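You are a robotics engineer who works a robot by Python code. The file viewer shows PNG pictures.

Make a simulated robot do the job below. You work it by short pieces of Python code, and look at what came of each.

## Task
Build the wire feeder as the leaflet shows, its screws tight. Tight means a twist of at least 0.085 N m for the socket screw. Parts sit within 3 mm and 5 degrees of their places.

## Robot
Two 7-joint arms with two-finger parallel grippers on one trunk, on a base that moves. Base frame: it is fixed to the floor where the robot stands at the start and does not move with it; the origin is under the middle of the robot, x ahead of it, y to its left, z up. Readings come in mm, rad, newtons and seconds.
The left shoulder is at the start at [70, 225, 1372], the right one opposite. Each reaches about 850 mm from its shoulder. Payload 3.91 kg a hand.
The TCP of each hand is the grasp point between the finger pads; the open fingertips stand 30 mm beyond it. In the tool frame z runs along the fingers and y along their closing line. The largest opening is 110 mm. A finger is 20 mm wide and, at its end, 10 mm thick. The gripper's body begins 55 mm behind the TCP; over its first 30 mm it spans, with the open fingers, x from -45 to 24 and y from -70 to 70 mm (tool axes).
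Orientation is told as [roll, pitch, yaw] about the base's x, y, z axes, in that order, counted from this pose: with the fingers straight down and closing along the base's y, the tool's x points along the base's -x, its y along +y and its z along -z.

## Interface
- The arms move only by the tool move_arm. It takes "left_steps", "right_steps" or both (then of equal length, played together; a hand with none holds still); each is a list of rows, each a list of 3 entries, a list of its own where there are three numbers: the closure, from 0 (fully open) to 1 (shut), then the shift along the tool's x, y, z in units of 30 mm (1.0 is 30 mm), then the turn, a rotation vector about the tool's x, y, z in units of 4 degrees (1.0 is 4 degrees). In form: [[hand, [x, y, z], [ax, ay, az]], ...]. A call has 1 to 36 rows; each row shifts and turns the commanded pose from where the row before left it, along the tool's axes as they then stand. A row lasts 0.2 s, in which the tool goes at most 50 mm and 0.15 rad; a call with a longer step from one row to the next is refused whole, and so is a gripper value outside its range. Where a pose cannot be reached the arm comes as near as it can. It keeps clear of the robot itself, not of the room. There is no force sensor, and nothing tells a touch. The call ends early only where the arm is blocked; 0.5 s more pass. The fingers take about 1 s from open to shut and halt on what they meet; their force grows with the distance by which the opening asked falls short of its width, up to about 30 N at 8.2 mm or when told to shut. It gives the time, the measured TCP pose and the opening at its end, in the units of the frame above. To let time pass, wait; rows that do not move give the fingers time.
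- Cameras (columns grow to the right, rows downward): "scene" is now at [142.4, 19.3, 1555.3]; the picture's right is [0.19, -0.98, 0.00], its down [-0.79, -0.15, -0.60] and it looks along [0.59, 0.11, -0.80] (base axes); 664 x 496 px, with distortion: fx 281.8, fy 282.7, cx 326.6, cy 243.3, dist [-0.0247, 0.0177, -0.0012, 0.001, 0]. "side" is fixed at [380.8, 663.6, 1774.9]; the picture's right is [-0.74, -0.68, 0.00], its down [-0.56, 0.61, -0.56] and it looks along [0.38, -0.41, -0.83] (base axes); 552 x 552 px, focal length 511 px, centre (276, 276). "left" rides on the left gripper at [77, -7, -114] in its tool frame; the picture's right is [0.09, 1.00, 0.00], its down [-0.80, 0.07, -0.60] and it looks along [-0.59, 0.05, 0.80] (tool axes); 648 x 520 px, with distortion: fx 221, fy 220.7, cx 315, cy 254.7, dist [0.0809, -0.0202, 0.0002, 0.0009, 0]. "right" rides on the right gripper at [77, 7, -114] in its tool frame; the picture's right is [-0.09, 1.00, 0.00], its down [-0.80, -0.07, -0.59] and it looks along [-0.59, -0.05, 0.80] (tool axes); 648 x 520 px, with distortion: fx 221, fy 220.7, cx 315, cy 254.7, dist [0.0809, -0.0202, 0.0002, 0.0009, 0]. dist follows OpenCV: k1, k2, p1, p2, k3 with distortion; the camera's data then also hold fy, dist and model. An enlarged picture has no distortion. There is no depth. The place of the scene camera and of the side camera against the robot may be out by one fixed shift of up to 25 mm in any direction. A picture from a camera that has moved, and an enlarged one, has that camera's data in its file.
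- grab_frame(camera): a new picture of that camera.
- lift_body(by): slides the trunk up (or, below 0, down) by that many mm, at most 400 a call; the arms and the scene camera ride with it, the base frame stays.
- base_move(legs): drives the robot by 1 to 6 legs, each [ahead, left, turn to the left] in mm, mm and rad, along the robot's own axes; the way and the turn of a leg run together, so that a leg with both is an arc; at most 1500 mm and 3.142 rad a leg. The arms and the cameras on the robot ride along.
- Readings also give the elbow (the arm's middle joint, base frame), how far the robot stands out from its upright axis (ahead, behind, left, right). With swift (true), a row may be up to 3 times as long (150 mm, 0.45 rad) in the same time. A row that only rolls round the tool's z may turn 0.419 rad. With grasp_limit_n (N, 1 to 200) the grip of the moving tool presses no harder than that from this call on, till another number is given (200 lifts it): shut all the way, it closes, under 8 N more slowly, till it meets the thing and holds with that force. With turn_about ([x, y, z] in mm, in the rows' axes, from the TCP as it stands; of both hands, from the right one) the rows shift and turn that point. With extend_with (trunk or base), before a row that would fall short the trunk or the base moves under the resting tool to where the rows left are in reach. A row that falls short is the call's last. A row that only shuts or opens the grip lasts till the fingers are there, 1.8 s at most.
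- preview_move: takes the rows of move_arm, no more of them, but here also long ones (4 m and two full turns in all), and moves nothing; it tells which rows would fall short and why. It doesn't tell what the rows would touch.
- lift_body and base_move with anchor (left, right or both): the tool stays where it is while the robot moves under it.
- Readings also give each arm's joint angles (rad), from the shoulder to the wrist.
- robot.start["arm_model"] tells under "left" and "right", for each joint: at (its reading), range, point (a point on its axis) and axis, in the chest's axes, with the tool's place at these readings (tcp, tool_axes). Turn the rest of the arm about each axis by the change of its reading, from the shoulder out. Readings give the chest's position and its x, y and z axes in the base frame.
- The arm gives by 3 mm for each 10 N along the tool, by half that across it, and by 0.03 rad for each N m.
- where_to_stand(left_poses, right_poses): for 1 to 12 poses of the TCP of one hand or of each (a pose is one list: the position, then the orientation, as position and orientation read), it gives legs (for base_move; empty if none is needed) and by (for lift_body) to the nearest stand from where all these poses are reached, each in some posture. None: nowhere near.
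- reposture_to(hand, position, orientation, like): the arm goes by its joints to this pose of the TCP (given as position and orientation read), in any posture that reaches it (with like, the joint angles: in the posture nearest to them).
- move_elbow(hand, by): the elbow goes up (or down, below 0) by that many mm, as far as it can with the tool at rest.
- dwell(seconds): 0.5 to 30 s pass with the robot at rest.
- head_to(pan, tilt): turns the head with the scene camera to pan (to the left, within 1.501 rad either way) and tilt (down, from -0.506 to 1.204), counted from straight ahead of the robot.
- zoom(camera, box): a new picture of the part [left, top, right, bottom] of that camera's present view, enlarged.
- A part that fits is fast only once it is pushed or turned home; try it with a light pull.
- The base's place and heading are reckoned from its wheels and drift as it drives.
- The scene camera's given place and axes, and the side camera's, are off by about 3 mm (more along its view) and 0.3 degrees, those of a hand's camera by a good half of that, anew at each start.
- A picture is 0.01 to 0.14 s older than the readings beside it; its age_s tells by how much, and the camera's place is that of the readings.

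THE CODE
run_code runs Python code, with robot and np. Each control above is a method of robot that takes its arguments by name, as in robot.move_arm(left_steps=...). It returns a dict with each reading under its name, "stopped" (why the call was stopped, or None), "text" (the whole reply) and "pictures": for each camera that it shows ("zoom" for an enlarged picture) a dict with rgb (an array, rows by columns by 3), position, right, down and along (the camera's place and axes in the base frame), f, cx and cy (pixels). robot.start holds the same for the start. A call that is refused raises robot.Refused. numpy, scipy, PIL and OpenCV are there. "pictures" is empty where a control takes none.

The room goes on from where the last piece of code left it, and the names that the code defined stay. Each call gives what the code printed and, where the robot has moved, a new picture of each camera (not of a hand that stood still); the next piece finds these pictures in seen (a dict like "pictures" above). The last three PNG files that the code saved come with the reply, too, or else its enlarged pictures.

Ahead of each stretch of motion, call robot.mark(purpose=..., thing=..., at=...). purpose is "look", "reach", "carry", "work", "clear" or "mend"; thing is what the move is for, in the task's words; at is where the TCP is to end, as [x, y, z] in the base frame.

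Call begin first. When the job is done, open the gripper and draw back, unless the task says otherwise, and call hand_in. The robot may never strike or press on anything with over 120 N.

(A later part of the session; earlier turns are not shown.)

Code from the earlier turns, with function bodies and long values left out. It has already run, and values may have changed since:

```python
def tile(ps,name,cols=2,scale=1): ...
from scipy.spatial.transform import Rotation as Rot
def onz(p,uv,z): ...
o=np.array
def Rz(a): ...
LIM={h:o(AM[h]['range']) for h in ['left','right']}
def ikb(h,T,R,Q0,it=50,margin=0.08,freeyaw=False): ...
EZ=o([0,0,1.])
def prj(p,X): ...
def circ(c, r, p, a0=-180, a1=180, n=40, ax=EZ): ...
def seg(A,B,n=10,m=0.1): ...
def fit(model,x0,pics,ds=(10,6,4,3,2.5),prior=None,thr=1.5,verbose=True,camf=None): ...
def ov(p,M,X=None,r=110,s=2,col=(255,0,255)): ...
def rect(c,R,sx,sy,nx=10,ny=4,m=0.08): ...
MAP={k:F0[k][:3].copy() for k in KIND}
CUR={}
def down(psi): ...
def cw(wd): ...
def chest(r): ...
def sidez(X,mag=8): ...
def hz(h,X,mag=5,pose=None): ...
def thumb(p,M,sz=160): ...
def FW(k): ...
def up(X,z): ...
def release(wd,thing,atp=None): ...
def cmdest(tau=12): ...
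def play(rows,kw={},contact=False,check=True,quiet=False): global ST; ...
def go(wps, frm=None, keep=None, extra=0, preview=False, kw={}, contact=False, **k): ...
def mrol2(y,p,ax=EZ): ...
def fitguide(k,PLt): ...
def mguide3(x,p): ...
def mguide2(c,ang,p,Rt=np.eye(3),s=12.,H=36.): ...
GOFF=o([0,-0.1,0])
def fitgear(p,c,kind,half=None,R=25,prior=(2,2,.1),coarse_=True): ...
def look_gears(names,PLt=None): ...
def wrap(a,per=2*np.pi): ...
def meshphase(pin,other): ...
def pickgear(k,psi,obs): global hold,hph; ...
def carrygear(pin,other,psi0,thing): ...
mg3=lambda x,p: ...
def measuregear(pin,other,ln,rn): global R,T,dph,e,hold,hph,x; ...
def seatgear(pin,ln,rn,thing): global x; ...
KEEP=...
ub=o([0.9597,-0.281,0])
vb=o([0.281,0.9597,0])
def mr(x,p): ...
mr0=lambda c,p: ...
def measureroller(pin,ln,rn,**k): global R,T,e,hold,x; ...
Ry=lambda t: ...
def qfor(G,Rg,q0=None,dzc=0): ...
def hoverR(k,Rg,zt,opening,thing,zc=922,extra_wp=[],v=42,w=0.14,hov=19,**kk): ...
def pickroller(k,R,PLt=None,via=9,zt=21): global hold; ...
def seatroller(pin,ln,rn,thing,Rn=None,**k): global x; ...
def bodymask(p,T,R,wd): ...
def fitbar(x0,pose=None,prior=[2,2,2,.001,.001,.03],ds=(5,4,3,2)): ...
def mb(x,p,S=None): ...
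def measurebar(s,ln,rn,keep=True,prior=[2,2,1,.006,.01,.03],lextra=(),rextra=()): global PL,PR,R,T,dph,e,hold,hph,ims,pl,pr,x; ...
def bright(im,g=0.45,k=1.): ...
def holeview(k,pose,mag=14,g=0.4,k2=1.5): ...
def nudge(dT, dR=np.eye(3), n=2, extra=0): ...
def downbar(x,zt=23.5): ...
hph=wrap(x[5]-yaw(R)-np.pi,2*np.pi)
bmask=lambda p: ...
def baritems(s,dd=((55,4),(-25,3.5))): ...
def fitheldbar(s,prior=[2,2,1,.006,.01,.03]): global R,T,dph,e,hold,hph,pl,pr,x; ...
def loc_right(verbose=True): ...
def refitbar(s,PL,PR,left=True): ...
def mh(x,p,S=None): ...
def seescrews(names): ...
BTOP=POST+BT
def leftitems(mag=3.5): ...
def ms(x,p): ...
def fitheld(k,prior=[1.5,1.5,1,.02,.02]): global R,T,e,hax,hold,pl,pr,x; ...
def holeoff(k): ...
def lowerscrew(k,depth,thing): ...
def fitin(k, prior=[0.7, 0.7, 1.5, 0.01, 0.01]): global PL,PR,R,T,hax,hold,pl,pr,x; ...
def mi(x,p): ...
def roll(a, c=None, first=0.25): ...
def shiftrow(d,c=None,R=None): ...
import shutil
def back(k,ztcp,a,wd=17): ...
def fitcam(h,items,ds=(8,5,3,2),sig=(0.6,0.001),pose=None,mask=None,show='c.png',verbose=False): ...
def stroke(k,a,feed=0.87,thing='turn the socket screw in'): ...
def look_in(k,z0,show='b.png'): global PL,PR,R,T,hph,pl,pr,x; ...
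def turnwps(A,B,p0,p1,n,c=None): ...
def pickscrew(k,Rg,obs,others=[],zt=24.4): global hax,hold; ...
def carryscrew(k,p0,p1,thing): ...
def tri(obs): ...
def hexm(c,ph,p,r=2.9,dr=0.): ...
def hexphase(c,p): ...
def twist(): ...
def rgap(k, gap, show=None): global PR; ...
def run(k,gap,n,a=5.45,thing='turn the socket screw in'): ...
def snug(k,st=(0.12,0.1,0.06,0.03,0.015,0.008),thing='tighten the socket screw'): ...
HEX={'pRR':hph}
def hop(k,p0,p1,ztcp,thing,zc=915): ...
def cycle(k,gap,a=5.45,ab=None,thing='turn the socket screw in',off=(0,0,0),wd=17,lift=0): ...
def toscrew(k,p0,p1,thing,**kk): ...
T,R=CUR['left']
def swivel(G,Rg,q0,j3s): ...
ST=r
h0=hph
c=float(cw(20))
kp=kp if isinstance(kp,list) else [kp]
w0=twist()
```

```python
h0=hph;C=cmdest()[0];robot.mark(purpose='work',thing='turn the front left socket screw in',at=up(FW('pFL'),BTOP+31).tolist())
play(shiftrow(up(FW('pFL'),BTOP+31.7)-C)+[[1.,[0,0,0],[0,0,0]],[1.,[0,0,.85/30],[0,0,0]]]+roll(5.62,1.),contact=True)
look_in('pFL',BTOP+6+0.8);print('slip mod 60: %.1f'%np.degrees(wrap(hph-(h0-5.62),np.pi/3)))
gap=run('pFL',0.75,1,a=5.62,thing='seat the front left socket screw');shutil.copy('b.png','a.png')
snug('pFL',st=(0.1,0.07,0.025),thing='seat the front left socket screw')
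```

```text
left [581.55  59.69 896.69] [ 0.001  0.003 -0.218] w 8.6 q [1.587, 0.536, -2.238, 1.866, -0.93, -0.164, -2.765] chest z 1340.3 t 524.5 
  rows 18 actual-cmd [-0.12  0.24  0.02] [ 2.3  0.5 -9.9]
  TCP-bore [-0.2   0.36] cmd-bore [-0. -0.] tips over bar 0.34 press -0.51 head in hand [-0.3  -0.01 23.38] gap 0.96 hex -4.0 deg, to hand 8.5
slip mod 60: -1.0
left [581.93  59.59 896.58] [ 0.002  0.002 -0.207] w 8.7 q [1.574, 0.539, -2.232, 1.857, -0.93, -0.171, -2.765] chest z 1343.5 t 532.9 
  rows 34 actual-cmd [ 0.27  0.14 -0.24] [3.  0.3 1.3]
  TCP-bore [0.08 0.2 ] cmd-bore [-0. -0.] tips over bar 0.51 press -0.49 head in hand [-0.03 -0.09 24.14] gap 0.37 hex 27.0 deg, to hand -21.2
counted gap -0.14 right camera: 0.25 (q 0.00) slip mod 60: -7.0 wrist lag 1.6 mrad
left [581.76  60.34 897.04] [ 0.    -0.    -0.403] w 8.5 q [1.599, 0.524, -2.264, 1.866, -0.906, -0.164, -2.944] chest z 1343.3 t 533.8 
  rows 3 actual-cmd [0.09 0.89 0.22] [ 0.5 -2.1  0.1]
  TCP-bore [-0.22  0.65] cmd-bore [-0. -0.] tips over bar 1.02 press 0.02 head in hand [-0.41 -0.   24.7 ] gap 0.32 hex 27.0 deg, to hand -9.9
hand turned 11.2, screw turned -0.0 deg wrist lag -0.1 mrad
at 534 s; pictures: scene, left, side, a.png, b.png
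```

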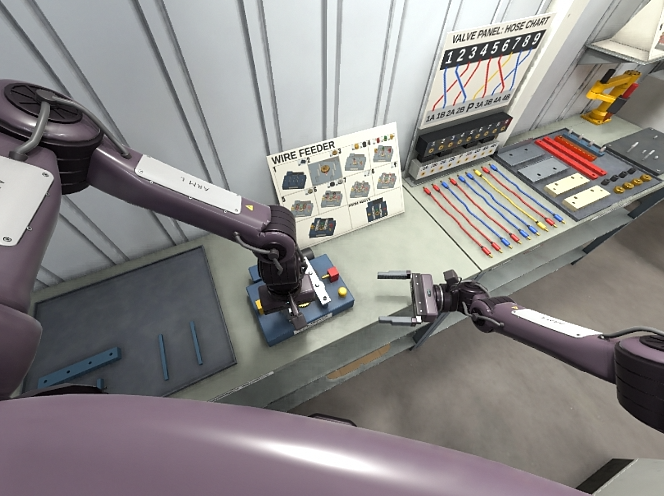

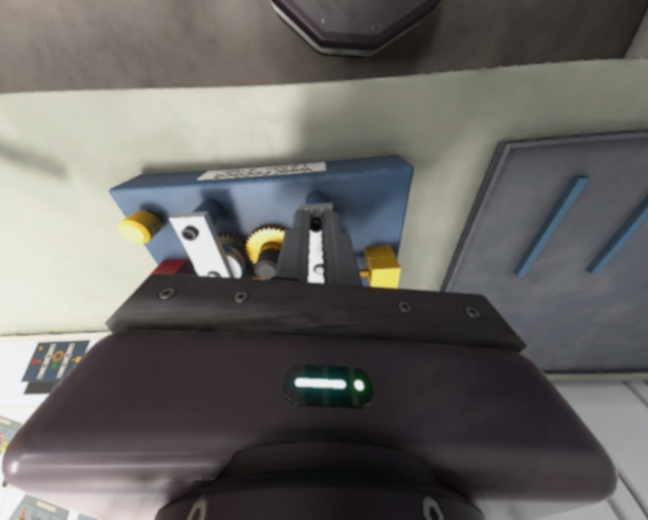

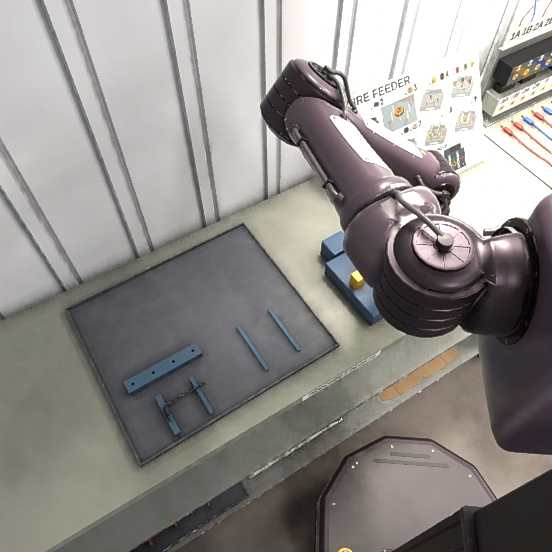

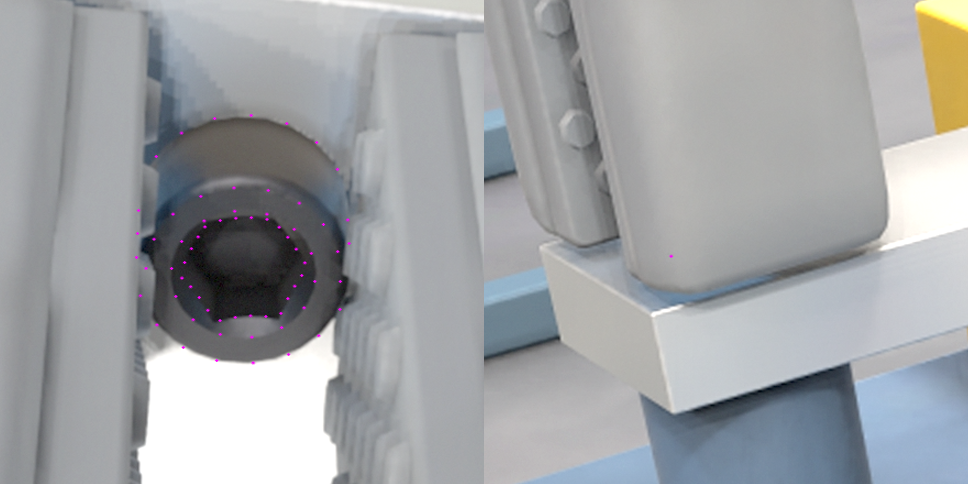

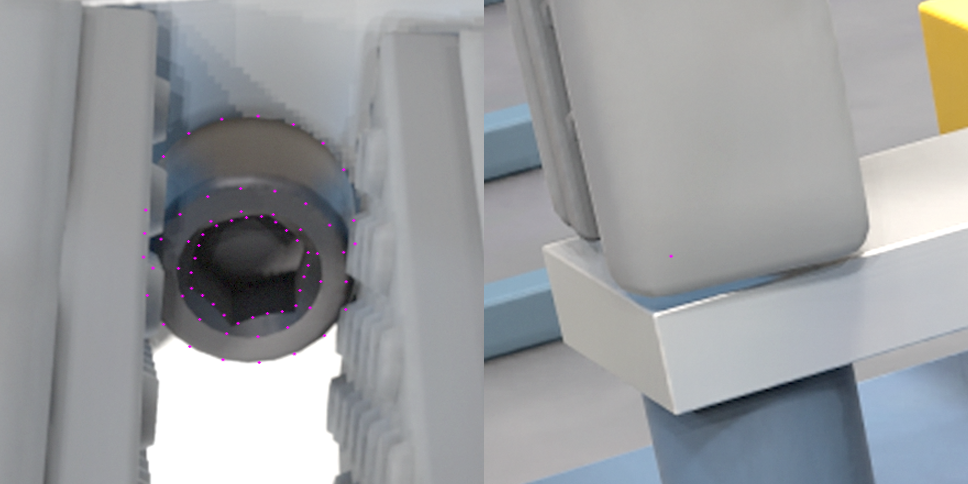

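```python
HEX['pFL']=hph;print({k:round(np.degrees(v),1) for k,v in HEX.items()})
K0=o([745,535,800.])
kps=[sidez(K0,6),hz('right',K0,14,loc_right()),KEEP['key']]
tile(kps[:2],'a.png',2,scale=1.2);print(kps[2].keys(),kps[2]['position'])
```

```text
{'pRR': np.float64(-21.0), 'pFR': np.float64(-8.0), 'pRL': np.float64(-2.0), 'pFL': np.float64(27.0)}
  pose right [ 0.47 -0.44 -0.38 -0.04 -0.24  0.06] res [0.1 0.4 0.6 0.3 0.2 0.6 0.8 0.5 0.3]
dict_keys(['position', 'right', 'down', 'along', 'f', 'cx', 'cy', 'age_s', 'rgb', '_R']) [846.706 435.931 955.292]
at 534 s; pictures: a.png
```

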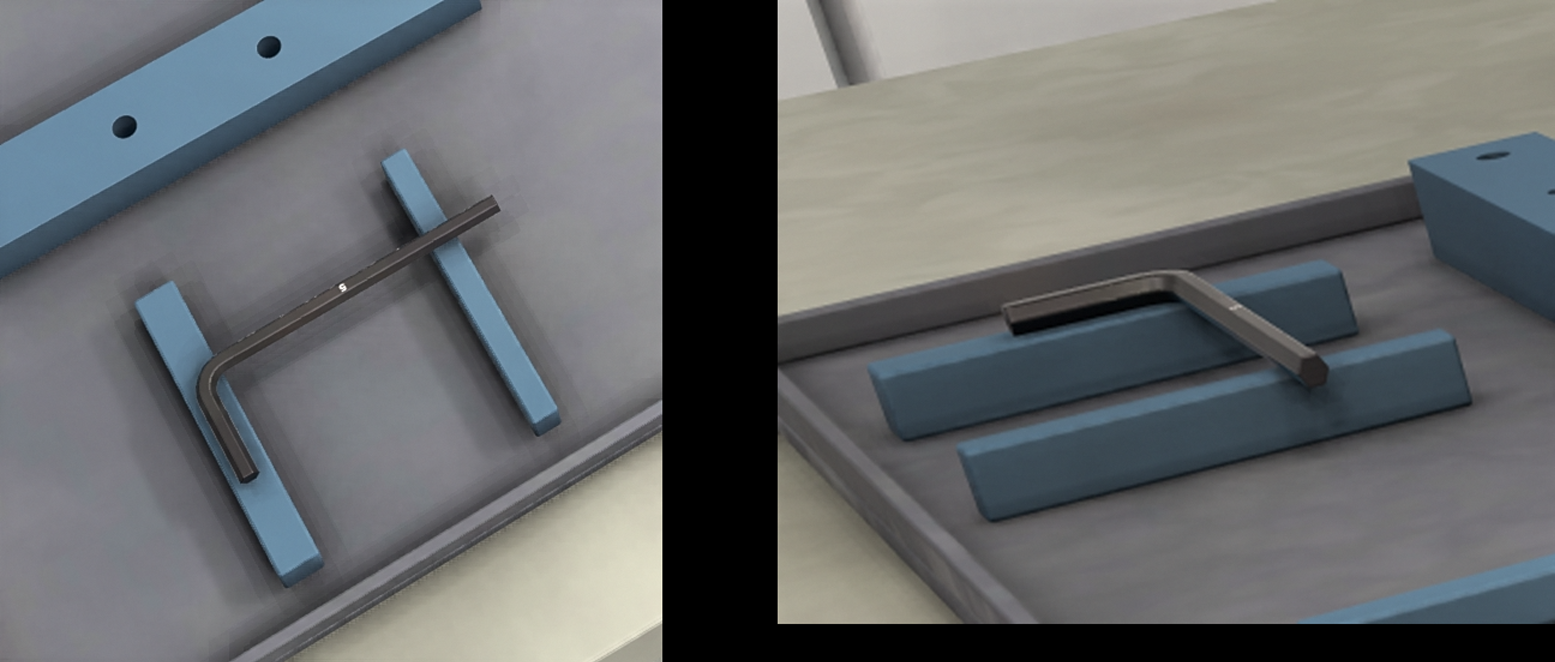

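```python
ps,prr,pk=kps
S=lambda u,v:(ps,(u/1.2,v/1.2));Rr=lambda u,v:(prr,((u-777.6)/1.2,v/1.2));Kp=lambda u,v:(pk,(u/1.6,v/1.6))
pts={'tip':[S(497,203),Rr(1313,372)],'short end':[S(249,480),Rr(1008,319),Kp(170,632)],
'wide rear-left':[S(136,299),Rr(1322,260),Kp(0,110)],'wide rear-right':[S(173,281),Rr(1341,272),Kp(90,113)],'wide front-right':[S(323,562),Rr(881,375)],
'narrow rear-right':[S(404,150),Rr(1455,338),Kp(836,172)],'narrow front-right':[S(559,414),Rr(969,455)],'narrow rear-right foot':[Rr(1472,403),Kp(855,125)]}
for k,v in pts.items():
    X=tri(v);print(k,X.round(1),'u,v',(X@ub).round(1),(X@vb).round(1),[np.round(prj(p,X)[0]-uv,0).tolist() for p,uv in v])
for k in('scr1','scr4'):print(k,MAP[k]@ub,MAP[k]@vb)
print('rim left',[ (X@ub,X@vb) for X in [onz(prr,o([[(1100-777.6)/1.2,243/1.2]]),795)[0]]],'rim front',[(X@ub,X@vb) for X in onz(ps,o([[400/1.2,560/1.2],[640/1.2,414/1.2]]),793)])
```

```text
tip [741.4 478.9 799.5] u,v 577.0 668.0 [[-0.0, -0.0], [-0.0, 0.0]]
short end [731.8 576.7 800.6] u,v 540.3 759.1 [[1.0, -1.0], [-5.0, -2.0], [-1.0, -6.0]]
wide rear-left [793.5 564.3 797.1] u,v 602.9 764.5 [[4.0, 0.0], [1.0, 1.0], [-10.0, -2.0]]
wide rear-right [791.3 554.7 796.6] u,v 603.5 754.7 [[-0.0, -0.0], [-1.0, -0.0], [0.0, -1.0]]
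wide front-right [704.  577.3 796.4] u,v 513.4 751.8 [[-2.0, -5.0], [-6.0, 4.0]]
narrow rear-right [773.6 485.3 796.5] u,v 606.0 683.2 [[-0.0, -1.0], [-2.0, 1.0], [-0.0, -1.0]]
narrow front-right [686.9 507.5 796. ] u,v 516.6 680.1 [[-1.0, -3.0], [-4.0, 3.0]]
narrow rear-right foot [773.6 485.1 785.9] u,v 606.1 682.9 [[-1.0, -0.0], [0.0, -1.0]]
scr1 647.6532724929162 793.2002732784582
scr4 652.3584834051353 658.3158382319962
rim left [(np.float64(573.3718202754898), np.float64(835.7771847526926))] rim front [(np.float64(502.83011397919927), np.float64(734.0979429785959)), (np.float64(505.4162233418942), np.float64(661.0021038394808))]
at 534 s; pictures: none, as the robot has not moved
```

```python
KL,KS=89.0,34.0
def keyframe(y):
    # y: corner of the two axes, then a rotation vector; columns: long arm (to its tip), short arm, their cross product
    return o(y[:3],float),Rot.from_rotvec(y[3:6]).as_matrix()
def hexbar(A,B,e1,e2,p,n,cap=None):
    # the two outline edges of a hexagonal bar with corners along e1
    V=o([2.89*(np.cos(i*np.pi/3)*e1+np.sin(i*np.pi/3)*e2) for i in range(6)]);d=(B-A)/np.linalg.norm(B-A)
    w=np.cross(d,(A+B)/2-p['position']);s=V@w;out=[seg(A+V[i],B+V[i],n,0.03) for i in(s.argmax(),s.argmin())]
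    return out
def mkey(y,p,L=None,Sx=None):
    c,A=keyframe(y);d,s,n=A.T;L=L or KL;Sx=Sx or KS
    out=hexbar(c+d*9,c+d*L,s,n,p,30)+hexbar(c+s*9,c+s*Sx,d,n,p,10)
    for E,ax,e1 in((c+d*L,d,s),(c+s*Sx,s,d)):
        V=o([E+2.8*(np.cos(i*np.pi/3)*e1+np.sin(i*np.pi/3)*n) for i in range(7)]);uv=prj(p,V);t=prj(p,E+ax*1)[0]-prj(p,E)[0];m=((uv[:-1]+uv[1:])/2)@t
        i=m.argmax();out.append(seg(V[i],V[i+1],4,.2))
    return np.vstack(out)
A0=np.c_[-vb,-ub,np.cross(-vb,-ub)];c0=ub*573+vb*758+EZ*799.3
y0=np.r_[c0,Rot.from_matrix(Rz(0.04)@A0).as_rotvec(),KL,KS]
y=fit(lambda y,p:mkey(y,p,y[6],y[7]),y0,kps,ds=(14,10,6,4,3),prior=[3,3,1,.02,.02,.02,3,3],thr=1.)
KY=y[:6].copy();KL,KS=y[6:8];c,A=keyframe(KY);print(c,c@ub,c@vb,A.round(3),KL,KS)
tile([thumb(p,mkey(KY,p),600) for p in kps],'a.png',3)
```

```text
fit [763.3  565.01 800.38   1.93  -2.48  -0.02  88.5   33.43] inl 214/264 med 0.28
[763.301 565.008 800.384] 573.7732085763585 756.7253904336148 [[-0.244 -0.97  -0.007]
 [-0.97   0.244  0.008]
 [-0.006  0.008 -1.   ]] 88.50400001862282 33.426552190983166
at 534 s; pictures: a.png
```

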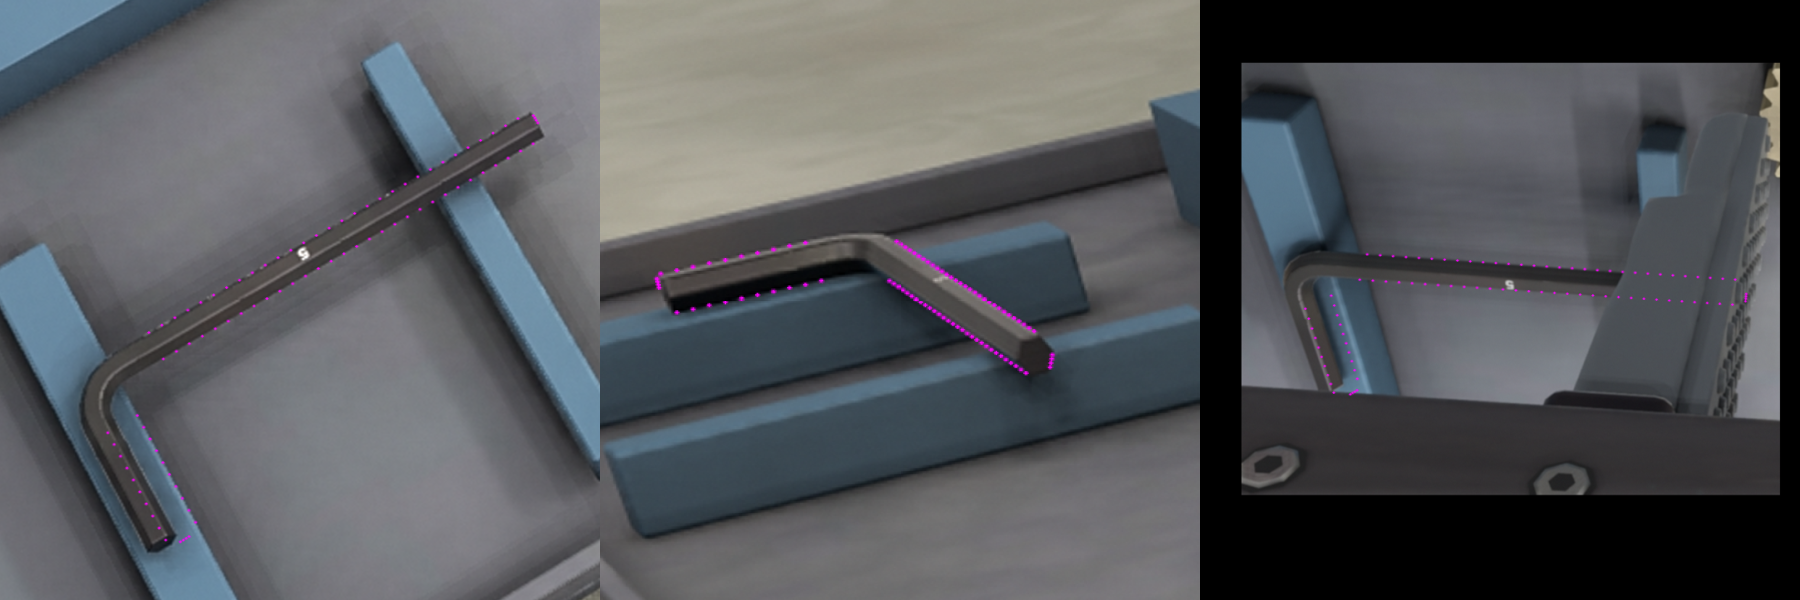

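```python
y0=y.copy();y0[:3]-=A[:,0]*3.6;y0[6]+=3.6;y0[7]=34.5;y0[2]=799.9
y=fit(lambda y,p:mkey(y,p,y[6],y[7]),y0,kps,ds=(5,4,3,2.5),prior=[1,1,.5,.01,.01,.01,1,1],thr=1.)
KY=y[:6].copy();KL,KS=y[6:8];c,A=keyframe(KY);print(c,c@ub,c@vb,A.round(3),KL,KS)
tile([thumb(p,mkey(KY,p),600) for p in kps],'a.png',3)
```

```text
fit [764.33 568.43 800.08   1.93  -2.48   0.01  92.05  34.62] inl 207/264 med 0.40
[764.327 568.43  800.08 ] 573.7955031878657 760.2978207756062 [[-0.247 -0.969  0.006]
 [-0.969  0.247 -0.002]
 [ 0.    -0.007 -1.   ]] 92.04823775305125 34.61903987619669
at 534 s; pictures: a.png
```

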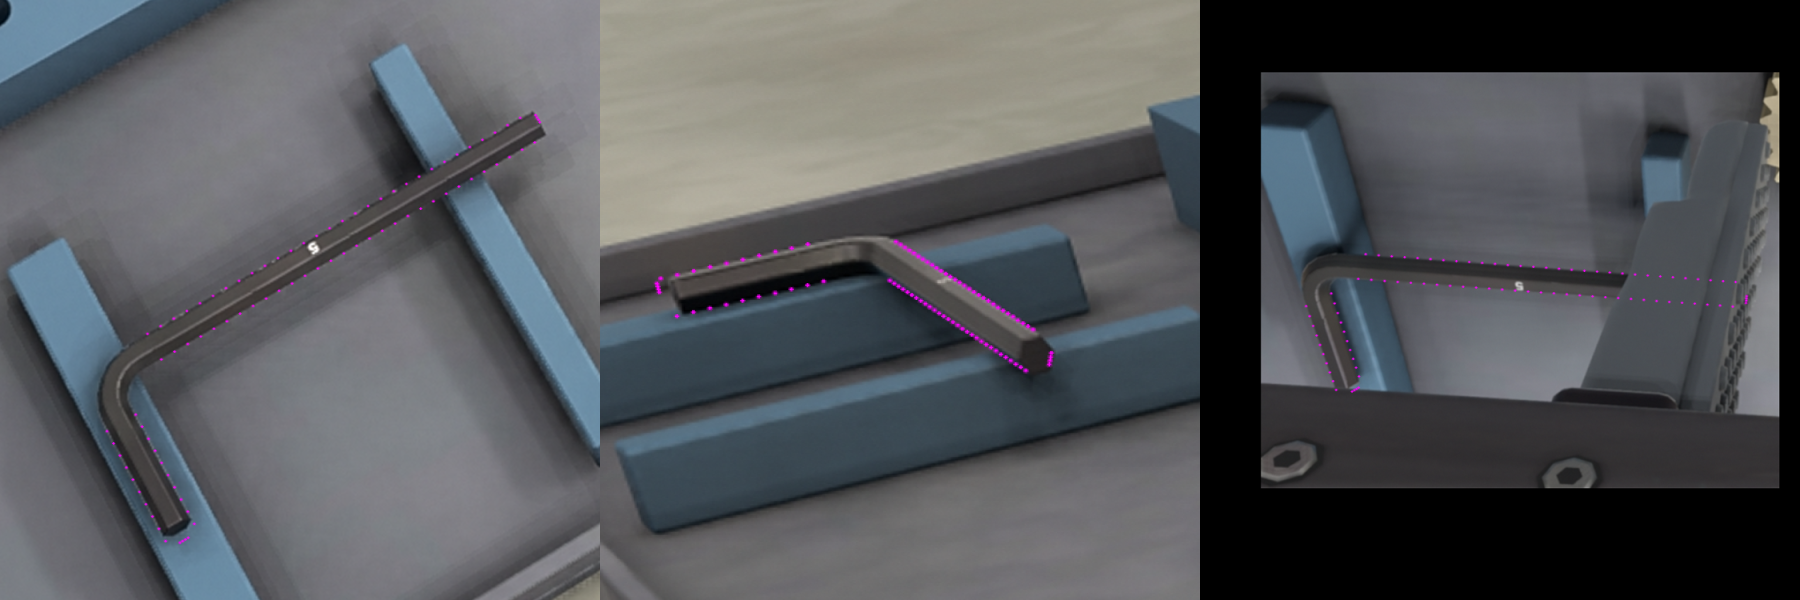

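```python
KS=33.2;KC,KA=keyframe(KY);kd=KA[:,0]*[1,1,0];kd/=np.linalg.norm(kd);ks=np.cross(kd,EZ);KC[2]=799.95
KA=np.c_[kd,ks,np.cross(kd,ks)];KY=np.r_[KC,Rot.from_matrix(KA).as_rotvec()];print(KA)
PSK=np.arctan2(-kd[1],-kd[0])-2*np.pi;print(PSK)
def ikall(G,Rg,n=300,dzc=0):
    c,A=chest(ST);c=c+EZ*dzc;rng=np.random.default_rng(1);Q0=rng.uniform(LIM['left'][:,0],LIM['left'][:,1],(n,7))
    Q,er=ikb('left',A.T@(G-c),A.T@Rg,Q0,it=80,margin=0.02);Q=Q[er<2e-3]
    mg=np.minimum(Q-LIM['left'][:,0],LIM['left'][:,1]-Q).min(1);ok=(Q[:,2]<-0.8)&(Q[:,0]>-0.2)
    return Q[ok][np.argsort(-mg[ok])],mg[ok].max() if ok.any() else -1
for th in(30,40,45):
    t=np.radians(th);Rp=down(PSK)@Ry(t);Gp=KC+kd*34-Rp@o([0,0,23.5])
    Q,m=ikall(Gp,Rp);print('pick',th,Q[:1].round(2),round(m,2))
    for dps in(0,0.8,1.57,3.14):
        Rh=down(PSK+dps)@Ry(t-np.pi/2);Gh=up(MAP['scr4'],803.7-13+58)-Rh@o([0,0,23.5]);Q,m=ikall(Gh,Rh);print('   hole',dps,Q[:1].round(2),round(m,2))
Q,m=ikall(up(MAP['scr4'],900),down(-3.39));print('regrip',Q[:1].round(2),m)
for k in('pFL','pFR','pRL','pRR'):
    Q,m=ikall(up(FW(k),985),down(-3.39));print(k,Q[:1].round(2),round(m,2),qfor(up(FW(k),985),down(-3.39),[1.34,0.5,-1.89,1.6,-1.16,-0.2,0.2]))
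```

```text
[[-0.247 -0.969 -0.   ]
 [-0.969  0.247  0.   ]
 [ 0.     0.    -1.   ]]
-4.962318273305362
pick 30 [[ 0.01  1.51 -1.74  1.15  0.62  0.71 -2.19]] 0.81
   hole 0 [[ 1.25  0.74 -2.52  1.27 -1.42 -0.18 -1.73]] 0.05
   hole 0.8 [] -1
   hole 1.57 [] -1
   hole 3.14 [[-0.09  1.18 -0.81  0.54 -0.83  1.49 -0.16]] 0.51
pick 40 [[-0.19  1.2  -1.71  0.59  1.24  0.83 -1.66]] 0.23
   hole 0 [[ 1.33  0.95 -2.44  1.43 -1.34 -0.3  -1.82]] 0.13
   hole 0.8 [[ 1.18  0.75 -2.52  0.73 -1.41  0.58 -1.78]] 0.05
   hole 1.57 [[ 0.66  0.87 -2.5   0.11  0.91  1.84  0.55]] 0.07
   hole 3.14 [[-0.18  1.34 -1.31  0.83  0.95  1.09  1.35]] 0.51
pick 45 [[-0.06  1.03 -0.88  0.21 -1.22  1.36  2.47]] 0.18
   hole 0 [[ 1.37  1.06 -2.4   1.49 -1.3  -0.35 -1.89]] 0.17
   hole 0.8 [[ 1.27  0.88 -2.45  0.92 -1.35  0.45 -1.7 ]] 0.11
   hole 1.57 [[ 0.64  0.9  -2.46  0.11  1.2   1.79  0.81]] 0.08
   hole 3.14 [[-0.18  1.48 -1.3   1.05  0.68  0.99  1.12]] 0.79
regrip [[ 0.56  1.79 -1.45  1.72 -0.68  0.07 -0.94]] 0.7767810853735833
pFL [[ 1.78  0.62 -2.16  2.03 -1.07 -0.04  0.42]] 0.39 (array([ 1.5 ,  0.72, -1.81,  1.99, -1.32, -0.17,  0.34]), np.float64(0.0))
pFR [[ 1.78  0.33 -2.15  1.75 -1.04  0.11  0.47]] 0.42 (array([ 1.49,  0.43, -1.77,  1.69, -1.34, -0.1 ,  0.32]), np.float64(0.0))
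pRL [[ 1.78  0.69 -2.19  1.67 -1.07  0.11  0.04]] 0.38 (array([ 1.56,  0.77, -1.86,  1.63, -1.27, -0.03, -0.06]), np.float64(0.0))
pRR [[ 1.73  0.4  -2.16  1.39 -1.07  0.23  0.08]] 0.39 (array([ 1.54,  0.47, -1.84,  1.32, -1.29,  0.04, -0.06]), np.float64(0.0))
at 534 s; pictures: none, as the robot has not moved
```

```python
for th in(25,30,35):
    t=np.radians(th);Rp=down(PSK)@Ry(t);Gp=KC+kd*28-Rp@o([0,0,23.5])
    Q,m=ikall(Gp,Rp);print('pick',th,Q[:1].round(2),round(m,2),'j1 range',Q[:,0].min().round(2),Q[:,0].max().round(2))
    for hk in('scr4','scr2'):
      for dps in(-2.8,-2.2,-1.6,-1.1,-0.6,0,0.5):
        Rh=down(PSK+dps)@Ry(t-np.pi/2);Gh=up(MAP[hk],803.7-13+64)-Rh@o([0,0,23.5]);Q,m=ikall(Gh,Rh,150);print('   ',hk,dps,'fingers point',Rh[:2,2].round(2),Q[:1].round(2),round(m,2))
```

```text
pick 25 [[ 0.2   1.57 -1.87  1.25  0.44  0.63 -2.31]] 0.7 j1 range -0.17 2.47
    scr4 -2.8 fingers point [ 0.08 -0.9 ] [] -1
    scr4 -2.2 fingers point [ 0.58 -0.7 ] [[-0.2   1.29 -1.68  1.17  1.43 -0.03  1.71]] 0.03
    scr4 -1.6 fingers point [ 0.87 -0.25] [[-0.17  1.3  -1.59  1.55  1.41 -0.62  1.57]] 0.06
    scr4 -1.1 fingers point [0.88 0.2 ] [[ 1.05  0.97 -2.54  1.69 -1.3  -1.48 -1.96]] 0.02
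    scr4 -0.6 fingers point [0.68 0.6 ] [[-0.17  1.23 -0.98  1.74  0.37 -1.65  2.36]] 0.36
    scr4 0 fingers point [0.22 0.88] [] -1
    scr4 0.5 fingers point [-0.22  0.88] [] -1
    scr2 -2.8 fingers point [ 0.08 -0.9 ] [] -1
    scr2 -2.2 fingers point [ 0.58 -0.7 ] [[ 2.15  2.53 -2.53  1.11 -0.36  0.88  0.53]] 0.03
    scr2 -1.6 fingers point [ 0.87 -0.25] [[-0.11  1.3  -1.85  1.31  1.42 -0.62  1.88]] 0.05
    scr2 -1.1 fingers point [0.88 0.2 ] [[ 0.46  1.34 -2.26  1.58  1.17 -1.17  2.08]] 0.3
    scr2 -0.6 fingers point [0.68 0.6 ] [[ 0.25  1.33 -1.36  1.6  -1.01 -1.36 -2.56]] 0.44
    scr2 0 fingers point [0.22 0.88] [[ 1.15  0.89 -2.48  1.19 -1.38 -0.32 -1.84]] 0.08
    scr2 0.5 fingers point [-0.22  0.88] [] -1
pick 30 [[-0.05  1.5  -1.7   1.12  0.64  0.72 -2.18]] 0.82 j1 range -0.19 2.49
    scr4 -2.8 fingers point [ 0.08 -0.86] [] -1
    scr4 -2.2 fingers point [ 0.55 -0.67] [[ 0.01  1.37 -1.9   1.28  1.36 -0.05  1.7 ]] 0.1
    scr4 -1.6 fingers point [ 0.83 -0.24] [[-0.11  1.39 -1.64  1.64  1.29 -0.62  1.63]] 0.18
    scr4 -1.1 fingers point [0.84 0.19] [[ 0.53  1.32 -2.16  1.76  1.18 -1.25  1.86]] 0.29
    scr4 -0.6 fingers point [0.65 0.57] [[-0.2   1.15 -1.    1.69  1.11 -1.57  1.66]] 0.35
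    scr4 0 fingers point [0.21 0.84] [[ 1.27  0.75 -2.52  1.29 -1.43 -0.19 -1.73]] 0.04
    scr4 0.5 fingers point [-0.21  0.84] [] -1
    scr2 -2.8 fingers point [ 0.08 -0.86] [] -1
    scr2 -2.2 fingers point [ 0.55 -0.67] [[ 2.1   2.52 -2.5   1.19 -0.4   0.77  0.54]] 0.04
    scr2 -1.6 fingers point [ 0.83 -0.24] [[-0.01  1.39 -1.93  1.41  1.32 -0.59  1.92]] 0.15
    scr2 -1.1 fingers point [0.84 0.19] [[ 0.33  1.45 -2.05  1.67  0.98 -1.06  2.15]] 0.48
    scr2 -0.6 fingers point [0.65 0.57] [[ 0.79  1.37 -1.97  1.66 -0.96 -1.2  -2.5 ]] 0.5
    scr2 0 fingers point [0.21 0.84] [[ 1.21  0.99 -2.46  1.28 -1.34 -0.37 -1.89]] 0.1
    scr2 0.5 fingers point [-0.21  0.84] [[ 1.07  0.79 -2.48  0.73 -1.41  0.26 -1.96]] 0.05
pick 35 [[-0.2   1.39 -1.59  0.95  0.85  0.81 -2.02]] 0.62 j1 range -0.2 0.24
    scr4 -2.8 fingers point [ 0.07 -0.82] [[-0.13  1.31 -1.63  0.85  1.33  0.63  1.72]] 0.14
    scr4 -2.2 fingers point [ 0.52 -0.63] [[-0.04  1.46 -1.79  1.39  1.22 -0.01  1.66]] 0.24
    scr4 -1.6 fingers point [ 0.79 -0.23] [[-0.17  1.47 -1.55  1.72  1.14 -0.61  1.7 ]] 0.32
    scr4 -1.1 fingers point [0.8  0.18] [[ 0.34  1.45 -1.87  1.85  0.88 -1.16  2.02]] 0.58
    scr4 -0.6 fingers point [0.62 0.54] [[ 1.15  1.1  -2.29  1.69 -1.36 -1.   -2.02]] 0.1
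    scr4 0 fingers point [0.2  0.79] [[ 1.32  0.86 -2.48  1.38 -1.39 -0.25 -1.76]] 0.08
    scr4 0.5 fingers point [-0.2   0.79] [[ 1.24  0.75 -2.51  0.95 -1.43  0.29 -1.78]] 0.04
    scr2 -2.8 fingers point [ 0.07 -0.82] [[-0.04  1.05 -0.82  0.09 -1.02  1.63 -0.23]] 0.06
    scr2 -2.2 fingers point [ 0.52 -0.63] [[ 2.04  2.5  -2.48  1.26 -0.41  0.67  0.58]] 0.06
    scr2 -1.6 fingers point [ 0.79 -0.23] [[-0.09  1.48 -1.8   1.49  1.18 -0.52  1.95]] 0.29
    scr2 -1.1 fingers point [0.8  0.18] [[ 0.24  1.54 -1.89  1.73  0.79 -0.98  2.25]] 0.67
    scr2 -0.6 fingers point [0.62 0.54] [[ 1.06  1.45 -2.25  1.72 -0.79 -1.12 -2.66]] 0.32
    scr2 0 fingers point [0.2  0.79] [[ 0.92  1.2  -1.9   1.32 -1.41 -0.62 -2.07]] 0.05
    scr2 0.5 fingers point [-0.2   0.79] [[ 1.16  0.91 -2.46  0.89 -1.36  0.19 -1.92]] 0.11
at 534 s; pictures: none, as the robot has not moved
```

```python
w0=twist();release(18,'front left socket screw');look_in('pFL',BTOP+6,'c.png');print('spring-back %.1f mrad'%(w0-twist()));HEX['pFL']=hph
PSP=PSK+np.pi;Rg=down(PSP);TG=20.5;ZG=19.
Gk=KC+kd*TG-Rg@(o(GOFF)+[0,0,ZG]);T,R=cmdest();p0=-6.686
robot.mark(purpose='reach',thing='hex key',at=Gk.tolist())
A=up(T,925);E=up(Gk,895);B=A+(E-A)*0.27
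wps=[(A,down(p0+0.5),None)]+turnwps(A,B,p0+0.5,PSP-0.3,3)+[(E,Rg,None),(Gk+EZ*24,None,None)]
go(wps,rad=[12,0,0,0,28],vend=6,v=40,w=0.36,kw={'swift':True})
T,R=CUR['left'];pk1=[bodymask(hz('left',KC+kd*d+ks*s,m),T,R,ST['left_width']) for d,s,m in((5,12,4),(55,0,3.5))]
y=fit(mkey,KY,pk1,ds=(10,6,4,3),prior=[2,2,.4,.005,.005,.005],thr=1.);print(y[:3]-KC)
tile([ov(p,mkey(y,p),X=KC+kd*d+ks*s,r=280,s=1.1) for p,(d,s) in zip(pk1,((5,12),(55,0)))],'a.png')
```

```text
left [581.8   58.97 896.76] [ 0.001  0.001 -0.406] w 17.7 q [1.599, 0.522, -2.264, 1.864, -0.908, -0.161, -2.946] chest z 1343.3 t 534.8 
  TCP-bore [-0.09 -0.53] cmd-bore [-0. -0.] tips over bar 0.26 press -0.74 head in hand [ 0.09  0.55 24.16] gap 0.10 hex 26.0 deg, to hand -10.7
spring-back 2.9 mrad
left [760.6  549.35 841.98] [ 0.003 -0.003 -1.818] w 17.7 q [1.134, 1.869, -2.25, 1.642, -0.464, 0.061, 0.408] chest z 1341.1 t 541.1 
  rows 28 actual-cmd [ 0.88  0.6  -0.53] [-2.6 -1.1  2.9]
  miss [ 1.24  0.81 -0.97]
  fit [764.62 567.88 798.69   1.92  -2.48  -0.  ] inl 90/176 med 0.41
[ 0.298 -0.548 -1.261]
at 541 s; pictures: scene, left, side, c.png, a.png
```

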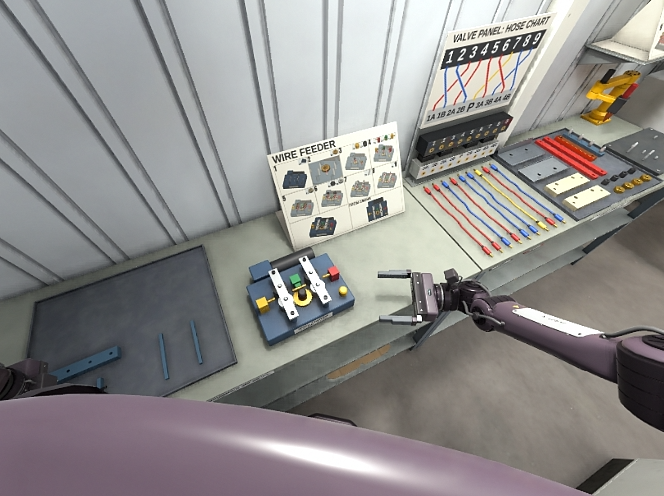

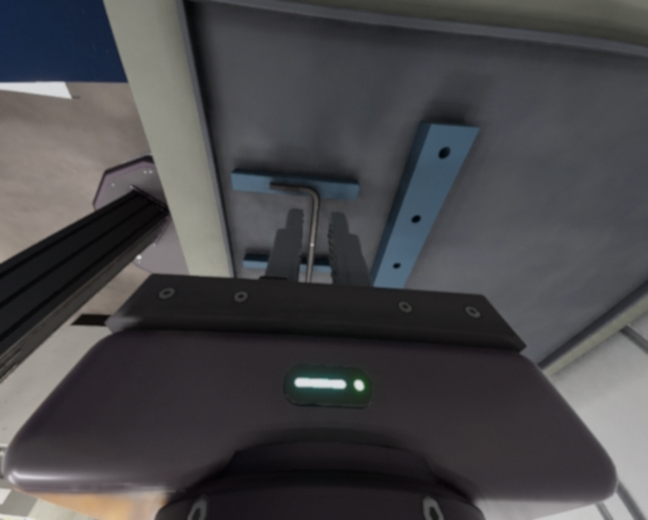

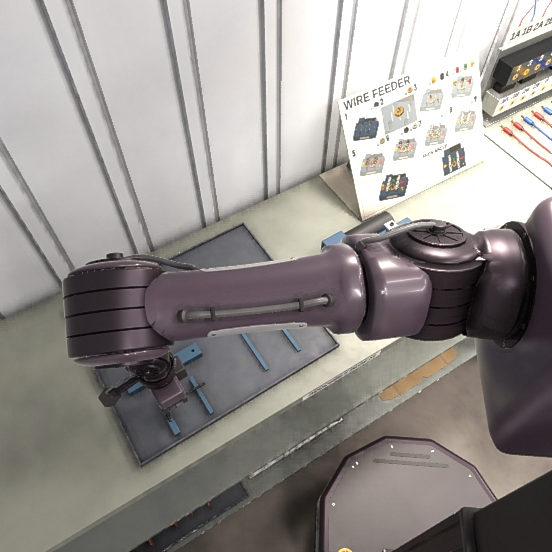

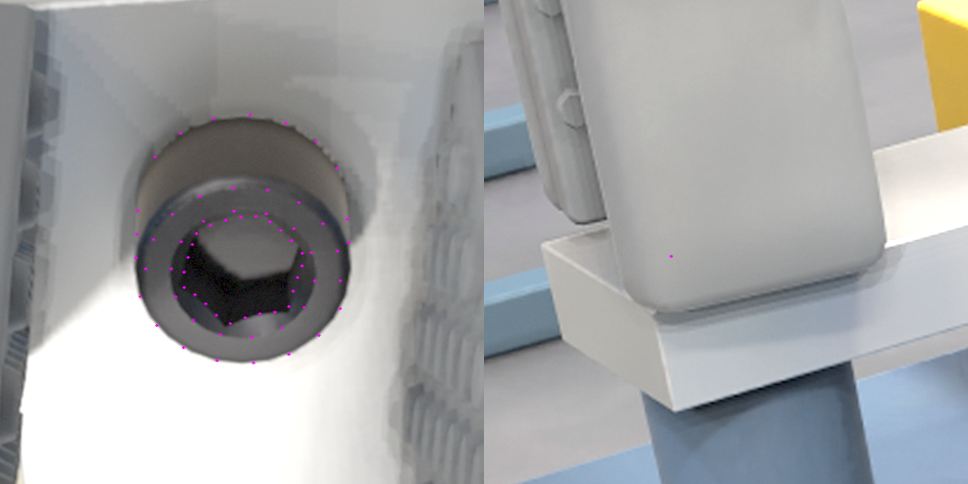

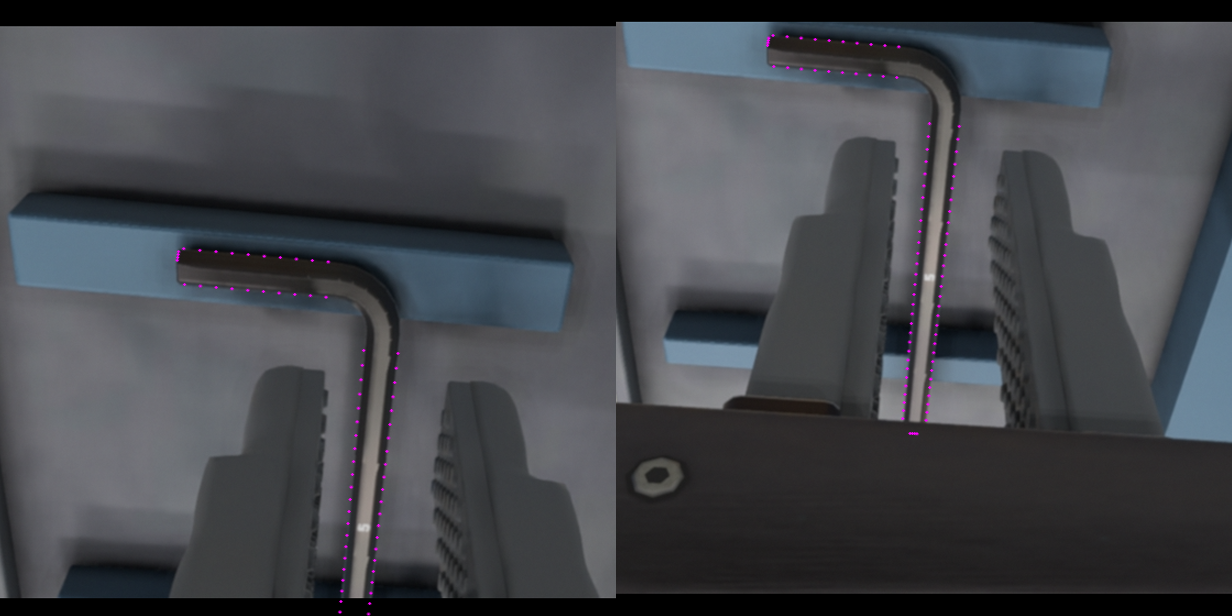

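```python
import inspect
from PIL import Image
p=robot.grab_frame(camera='left')['pictures']['left']
Image.fromarray(p['rgb']).resize((1296,1040),Image.LANCZOS).save('a.png')
z=sidez(np.array([790,520,800.]),4)
Image.fromarray(z['rgb']).resize((900,900),Image.LANCZOS).save('b.png')
print(GOFF,Gk,KC,kd,ks,MAP)
```

```text
[ 0.  -0.1  0. ] [759.353 548.542 818.95 ] [764.327 568.43  799.95 ] [-0.247 -0.969  0.   ] [-0.969  0.247  0.   ] {'brass': array([925.366, 258.866, 804.732]), 'g1': array([830.871, 274.404, 804.732]), 'g2': array([809.673, 204.756, 804.732]), 'g3': array([771.899, 447.558, 804.732]), 'g4': array([936.657, 487.979, 804.732]), 'sA': array([1018.802,  493.326,  797.3  ]), 'sB': array([886.442, 512.664, 797.3  ]), 'kA': array([999.31 , 435.465, 797.3  ]), 'kB': array([950.007, 196.542, 797.3  ]), 'capK': array([658.827, 364.604, 805.996]), 'capY': array([886.315, 201.141, 805.996]), 'guideY': array([747.833, 616.838, 821.303]), 'guideG': array([889.178, 371.406, 821.303]), 'guideR': array([956.822, 554.955, 821.303]), 'barA': array([749.575, 309.208, 801.1  ]), 'barB': array([691.382, 323.972, 801.1  ]), 'scr1': array([844.455, 579.252, 809.693]), 'scr2': array([833.32 , 535.634, 809.693]), 'scr3': array([822.139, 492.04 , 809.693]), 'scr4': array([811.067, 448.48 , 809.693]), 'brass0': array([944.884, 315.075, 804.732])}
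at 541 s; pictures: a.png, b.png
```

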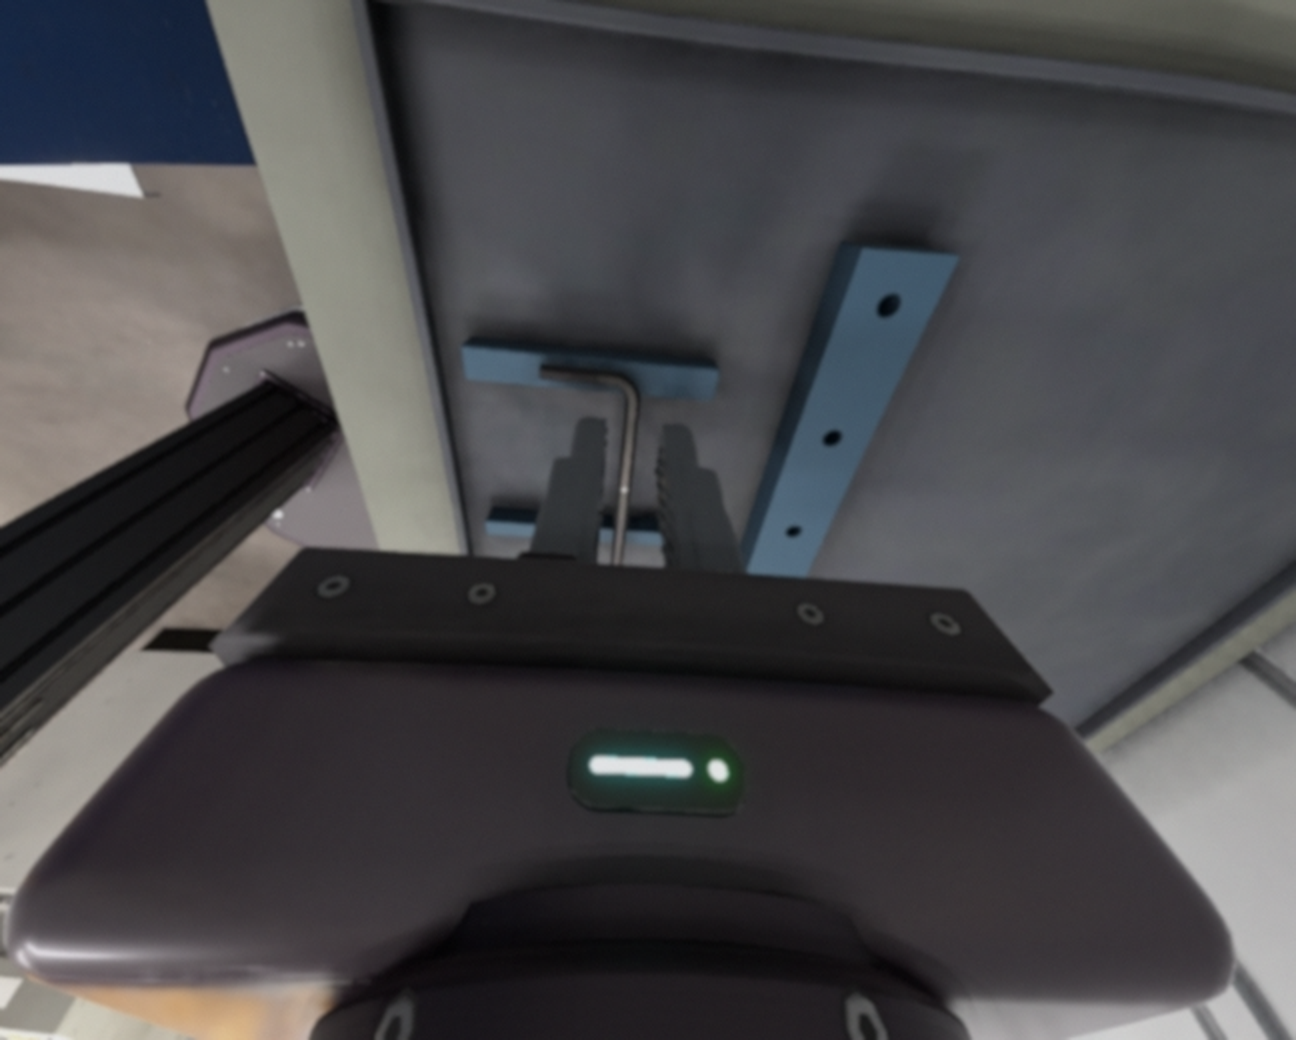

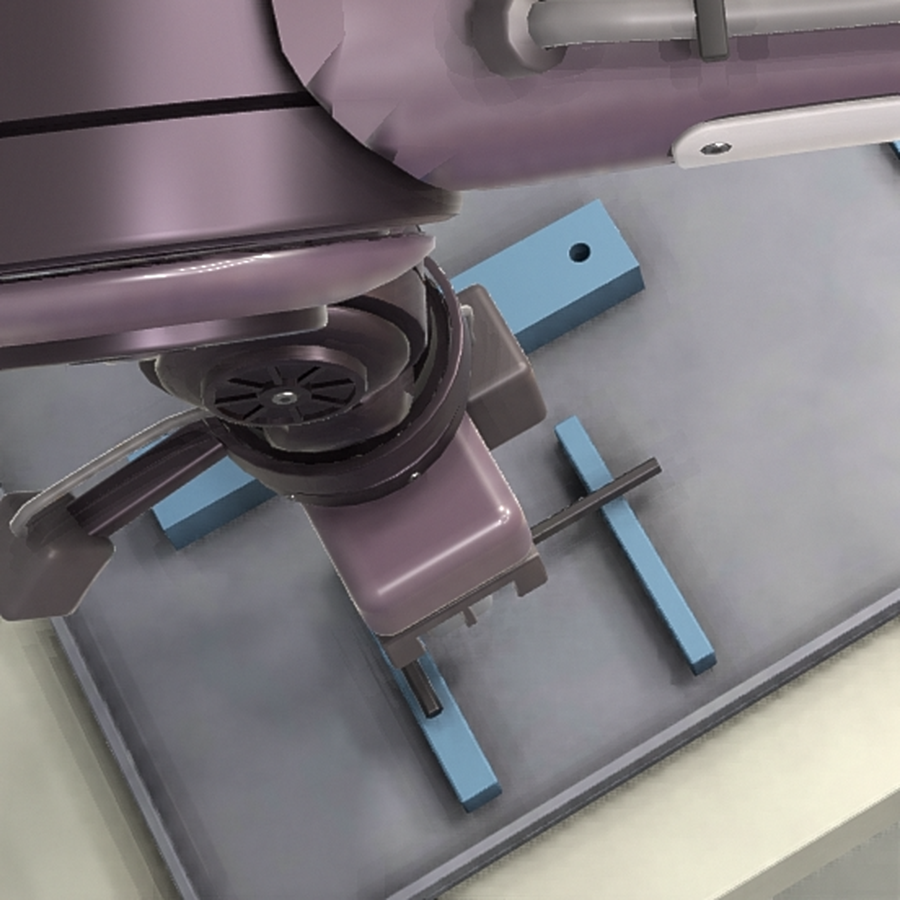

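```python
T,R=CUR['left']
h1,h4=MAP['scr1'].copy(),MAP['scr4'].copy();h1[2]=h4[2]=803.7
hc=(h1+h4)/2;hd=(h4-h1)/np.linalg.norm(h4-h1);print(hc,hd,np.linalg.norm(h4-h1))
ph=hz('left',h1*0.6+h4*0.4,3)
def mhold(x,p):
    # x: centre xy, yaw(mrad), half-width, half-length
    c=np.r_[x[:2],803.7];Rr=Rz(np.arctan2(hd[1],hd[0])+x[2]*1e-3)
    M=[rect(c,Rr,x[4],x[3],nx=30,ny=6)]
    for i in range(4):M.append(circ(c+Rr@o([(i-1.5)*45,0,0]),3.3,p,n=12))
    return np.vstack(M)
ph=bodymask(ph,T,R,17.7)
x0=np.r_[hc[:2],0,13,85]
Image.fromarray(ov(ph,mhold(x0,ph),X=h1*0.6+h4*0.4,r=300,s=1.6)).save('a.png')
```

```text
[827.761 513.866 803.7  ] [-0.247 -0.969  0.   ] 134.96748286677513
at 541 s; pictures: a.png
```

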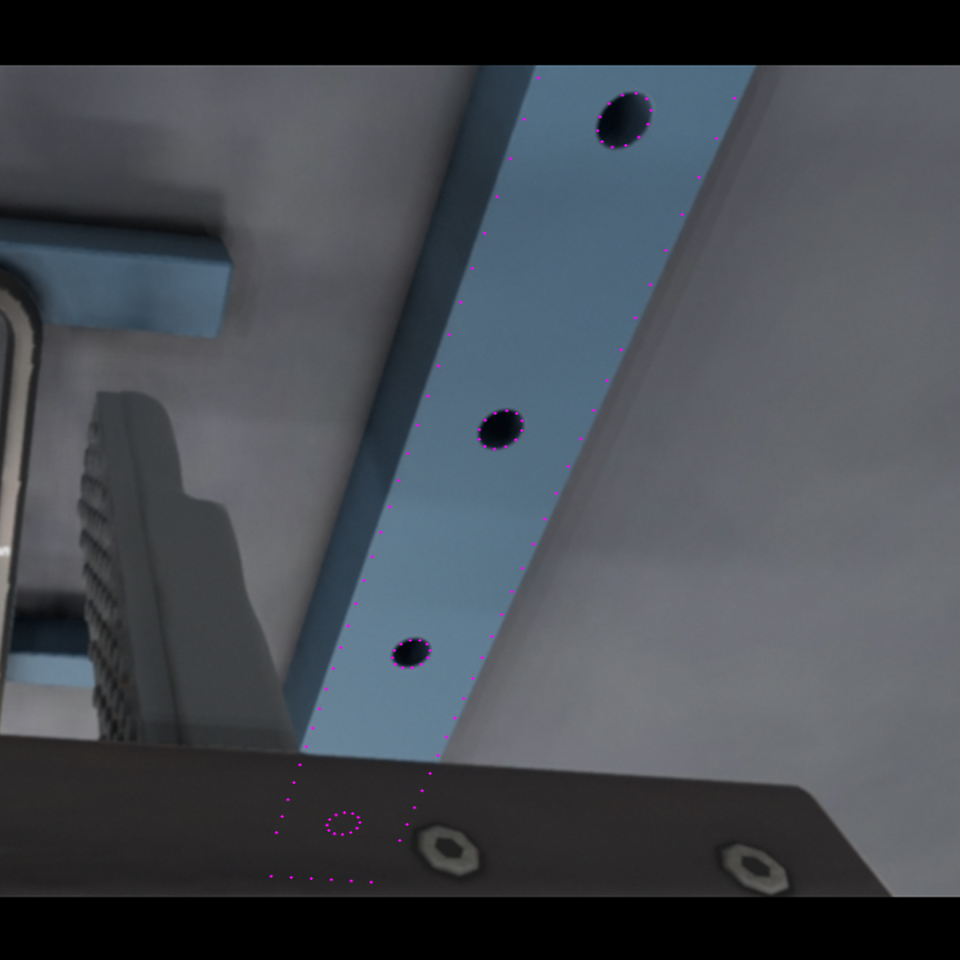

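```python
xh=fit(mhold,x0,[ph],ds=(8,5,3),prior=[2,2,10,2,.01])
HC=np.r_[xh[:2],803.7];HW=xh[3];print('holder offset from key',-(HC-KC)@ks,HW)
T,R=CUR['left'];print('key corner in hand',(R.T@(y[:3]-T)).round(2),'cmd',cmdest()[0].round(2), (Rot.from_matrix(R@down(PSP).T).as_rotvec()*1000).round(1))
Rg=down(PSP);print((Rg.T@kd).round(4),(Rg.T@ks).round(4))
go([(Gk,Rg,None)],preview=True,v=16,acc=8)
print(qfor(Gk,Rg,ST['left_joint angles']))
```

```text
fit [827.69 513.95  -1.08  13.88  85.  ] inl 79/120 med 0.10
holder offset from key 74.86904562557385 13.879059044625958
key corner in hand [19.08 -0.74 43.24] cmd [759.72 548.76 842.52] [-3.6 -1.8  3. ]
[-1. -0.  0.] [ 0. -1.  0.]
3 every row is in reach
(array([ 1.15,  1.76, -2.35,  1.57, -0.37,  0.08,  0.47]), np.float64(0.0))
at 541 s; pictures: scene, side
```

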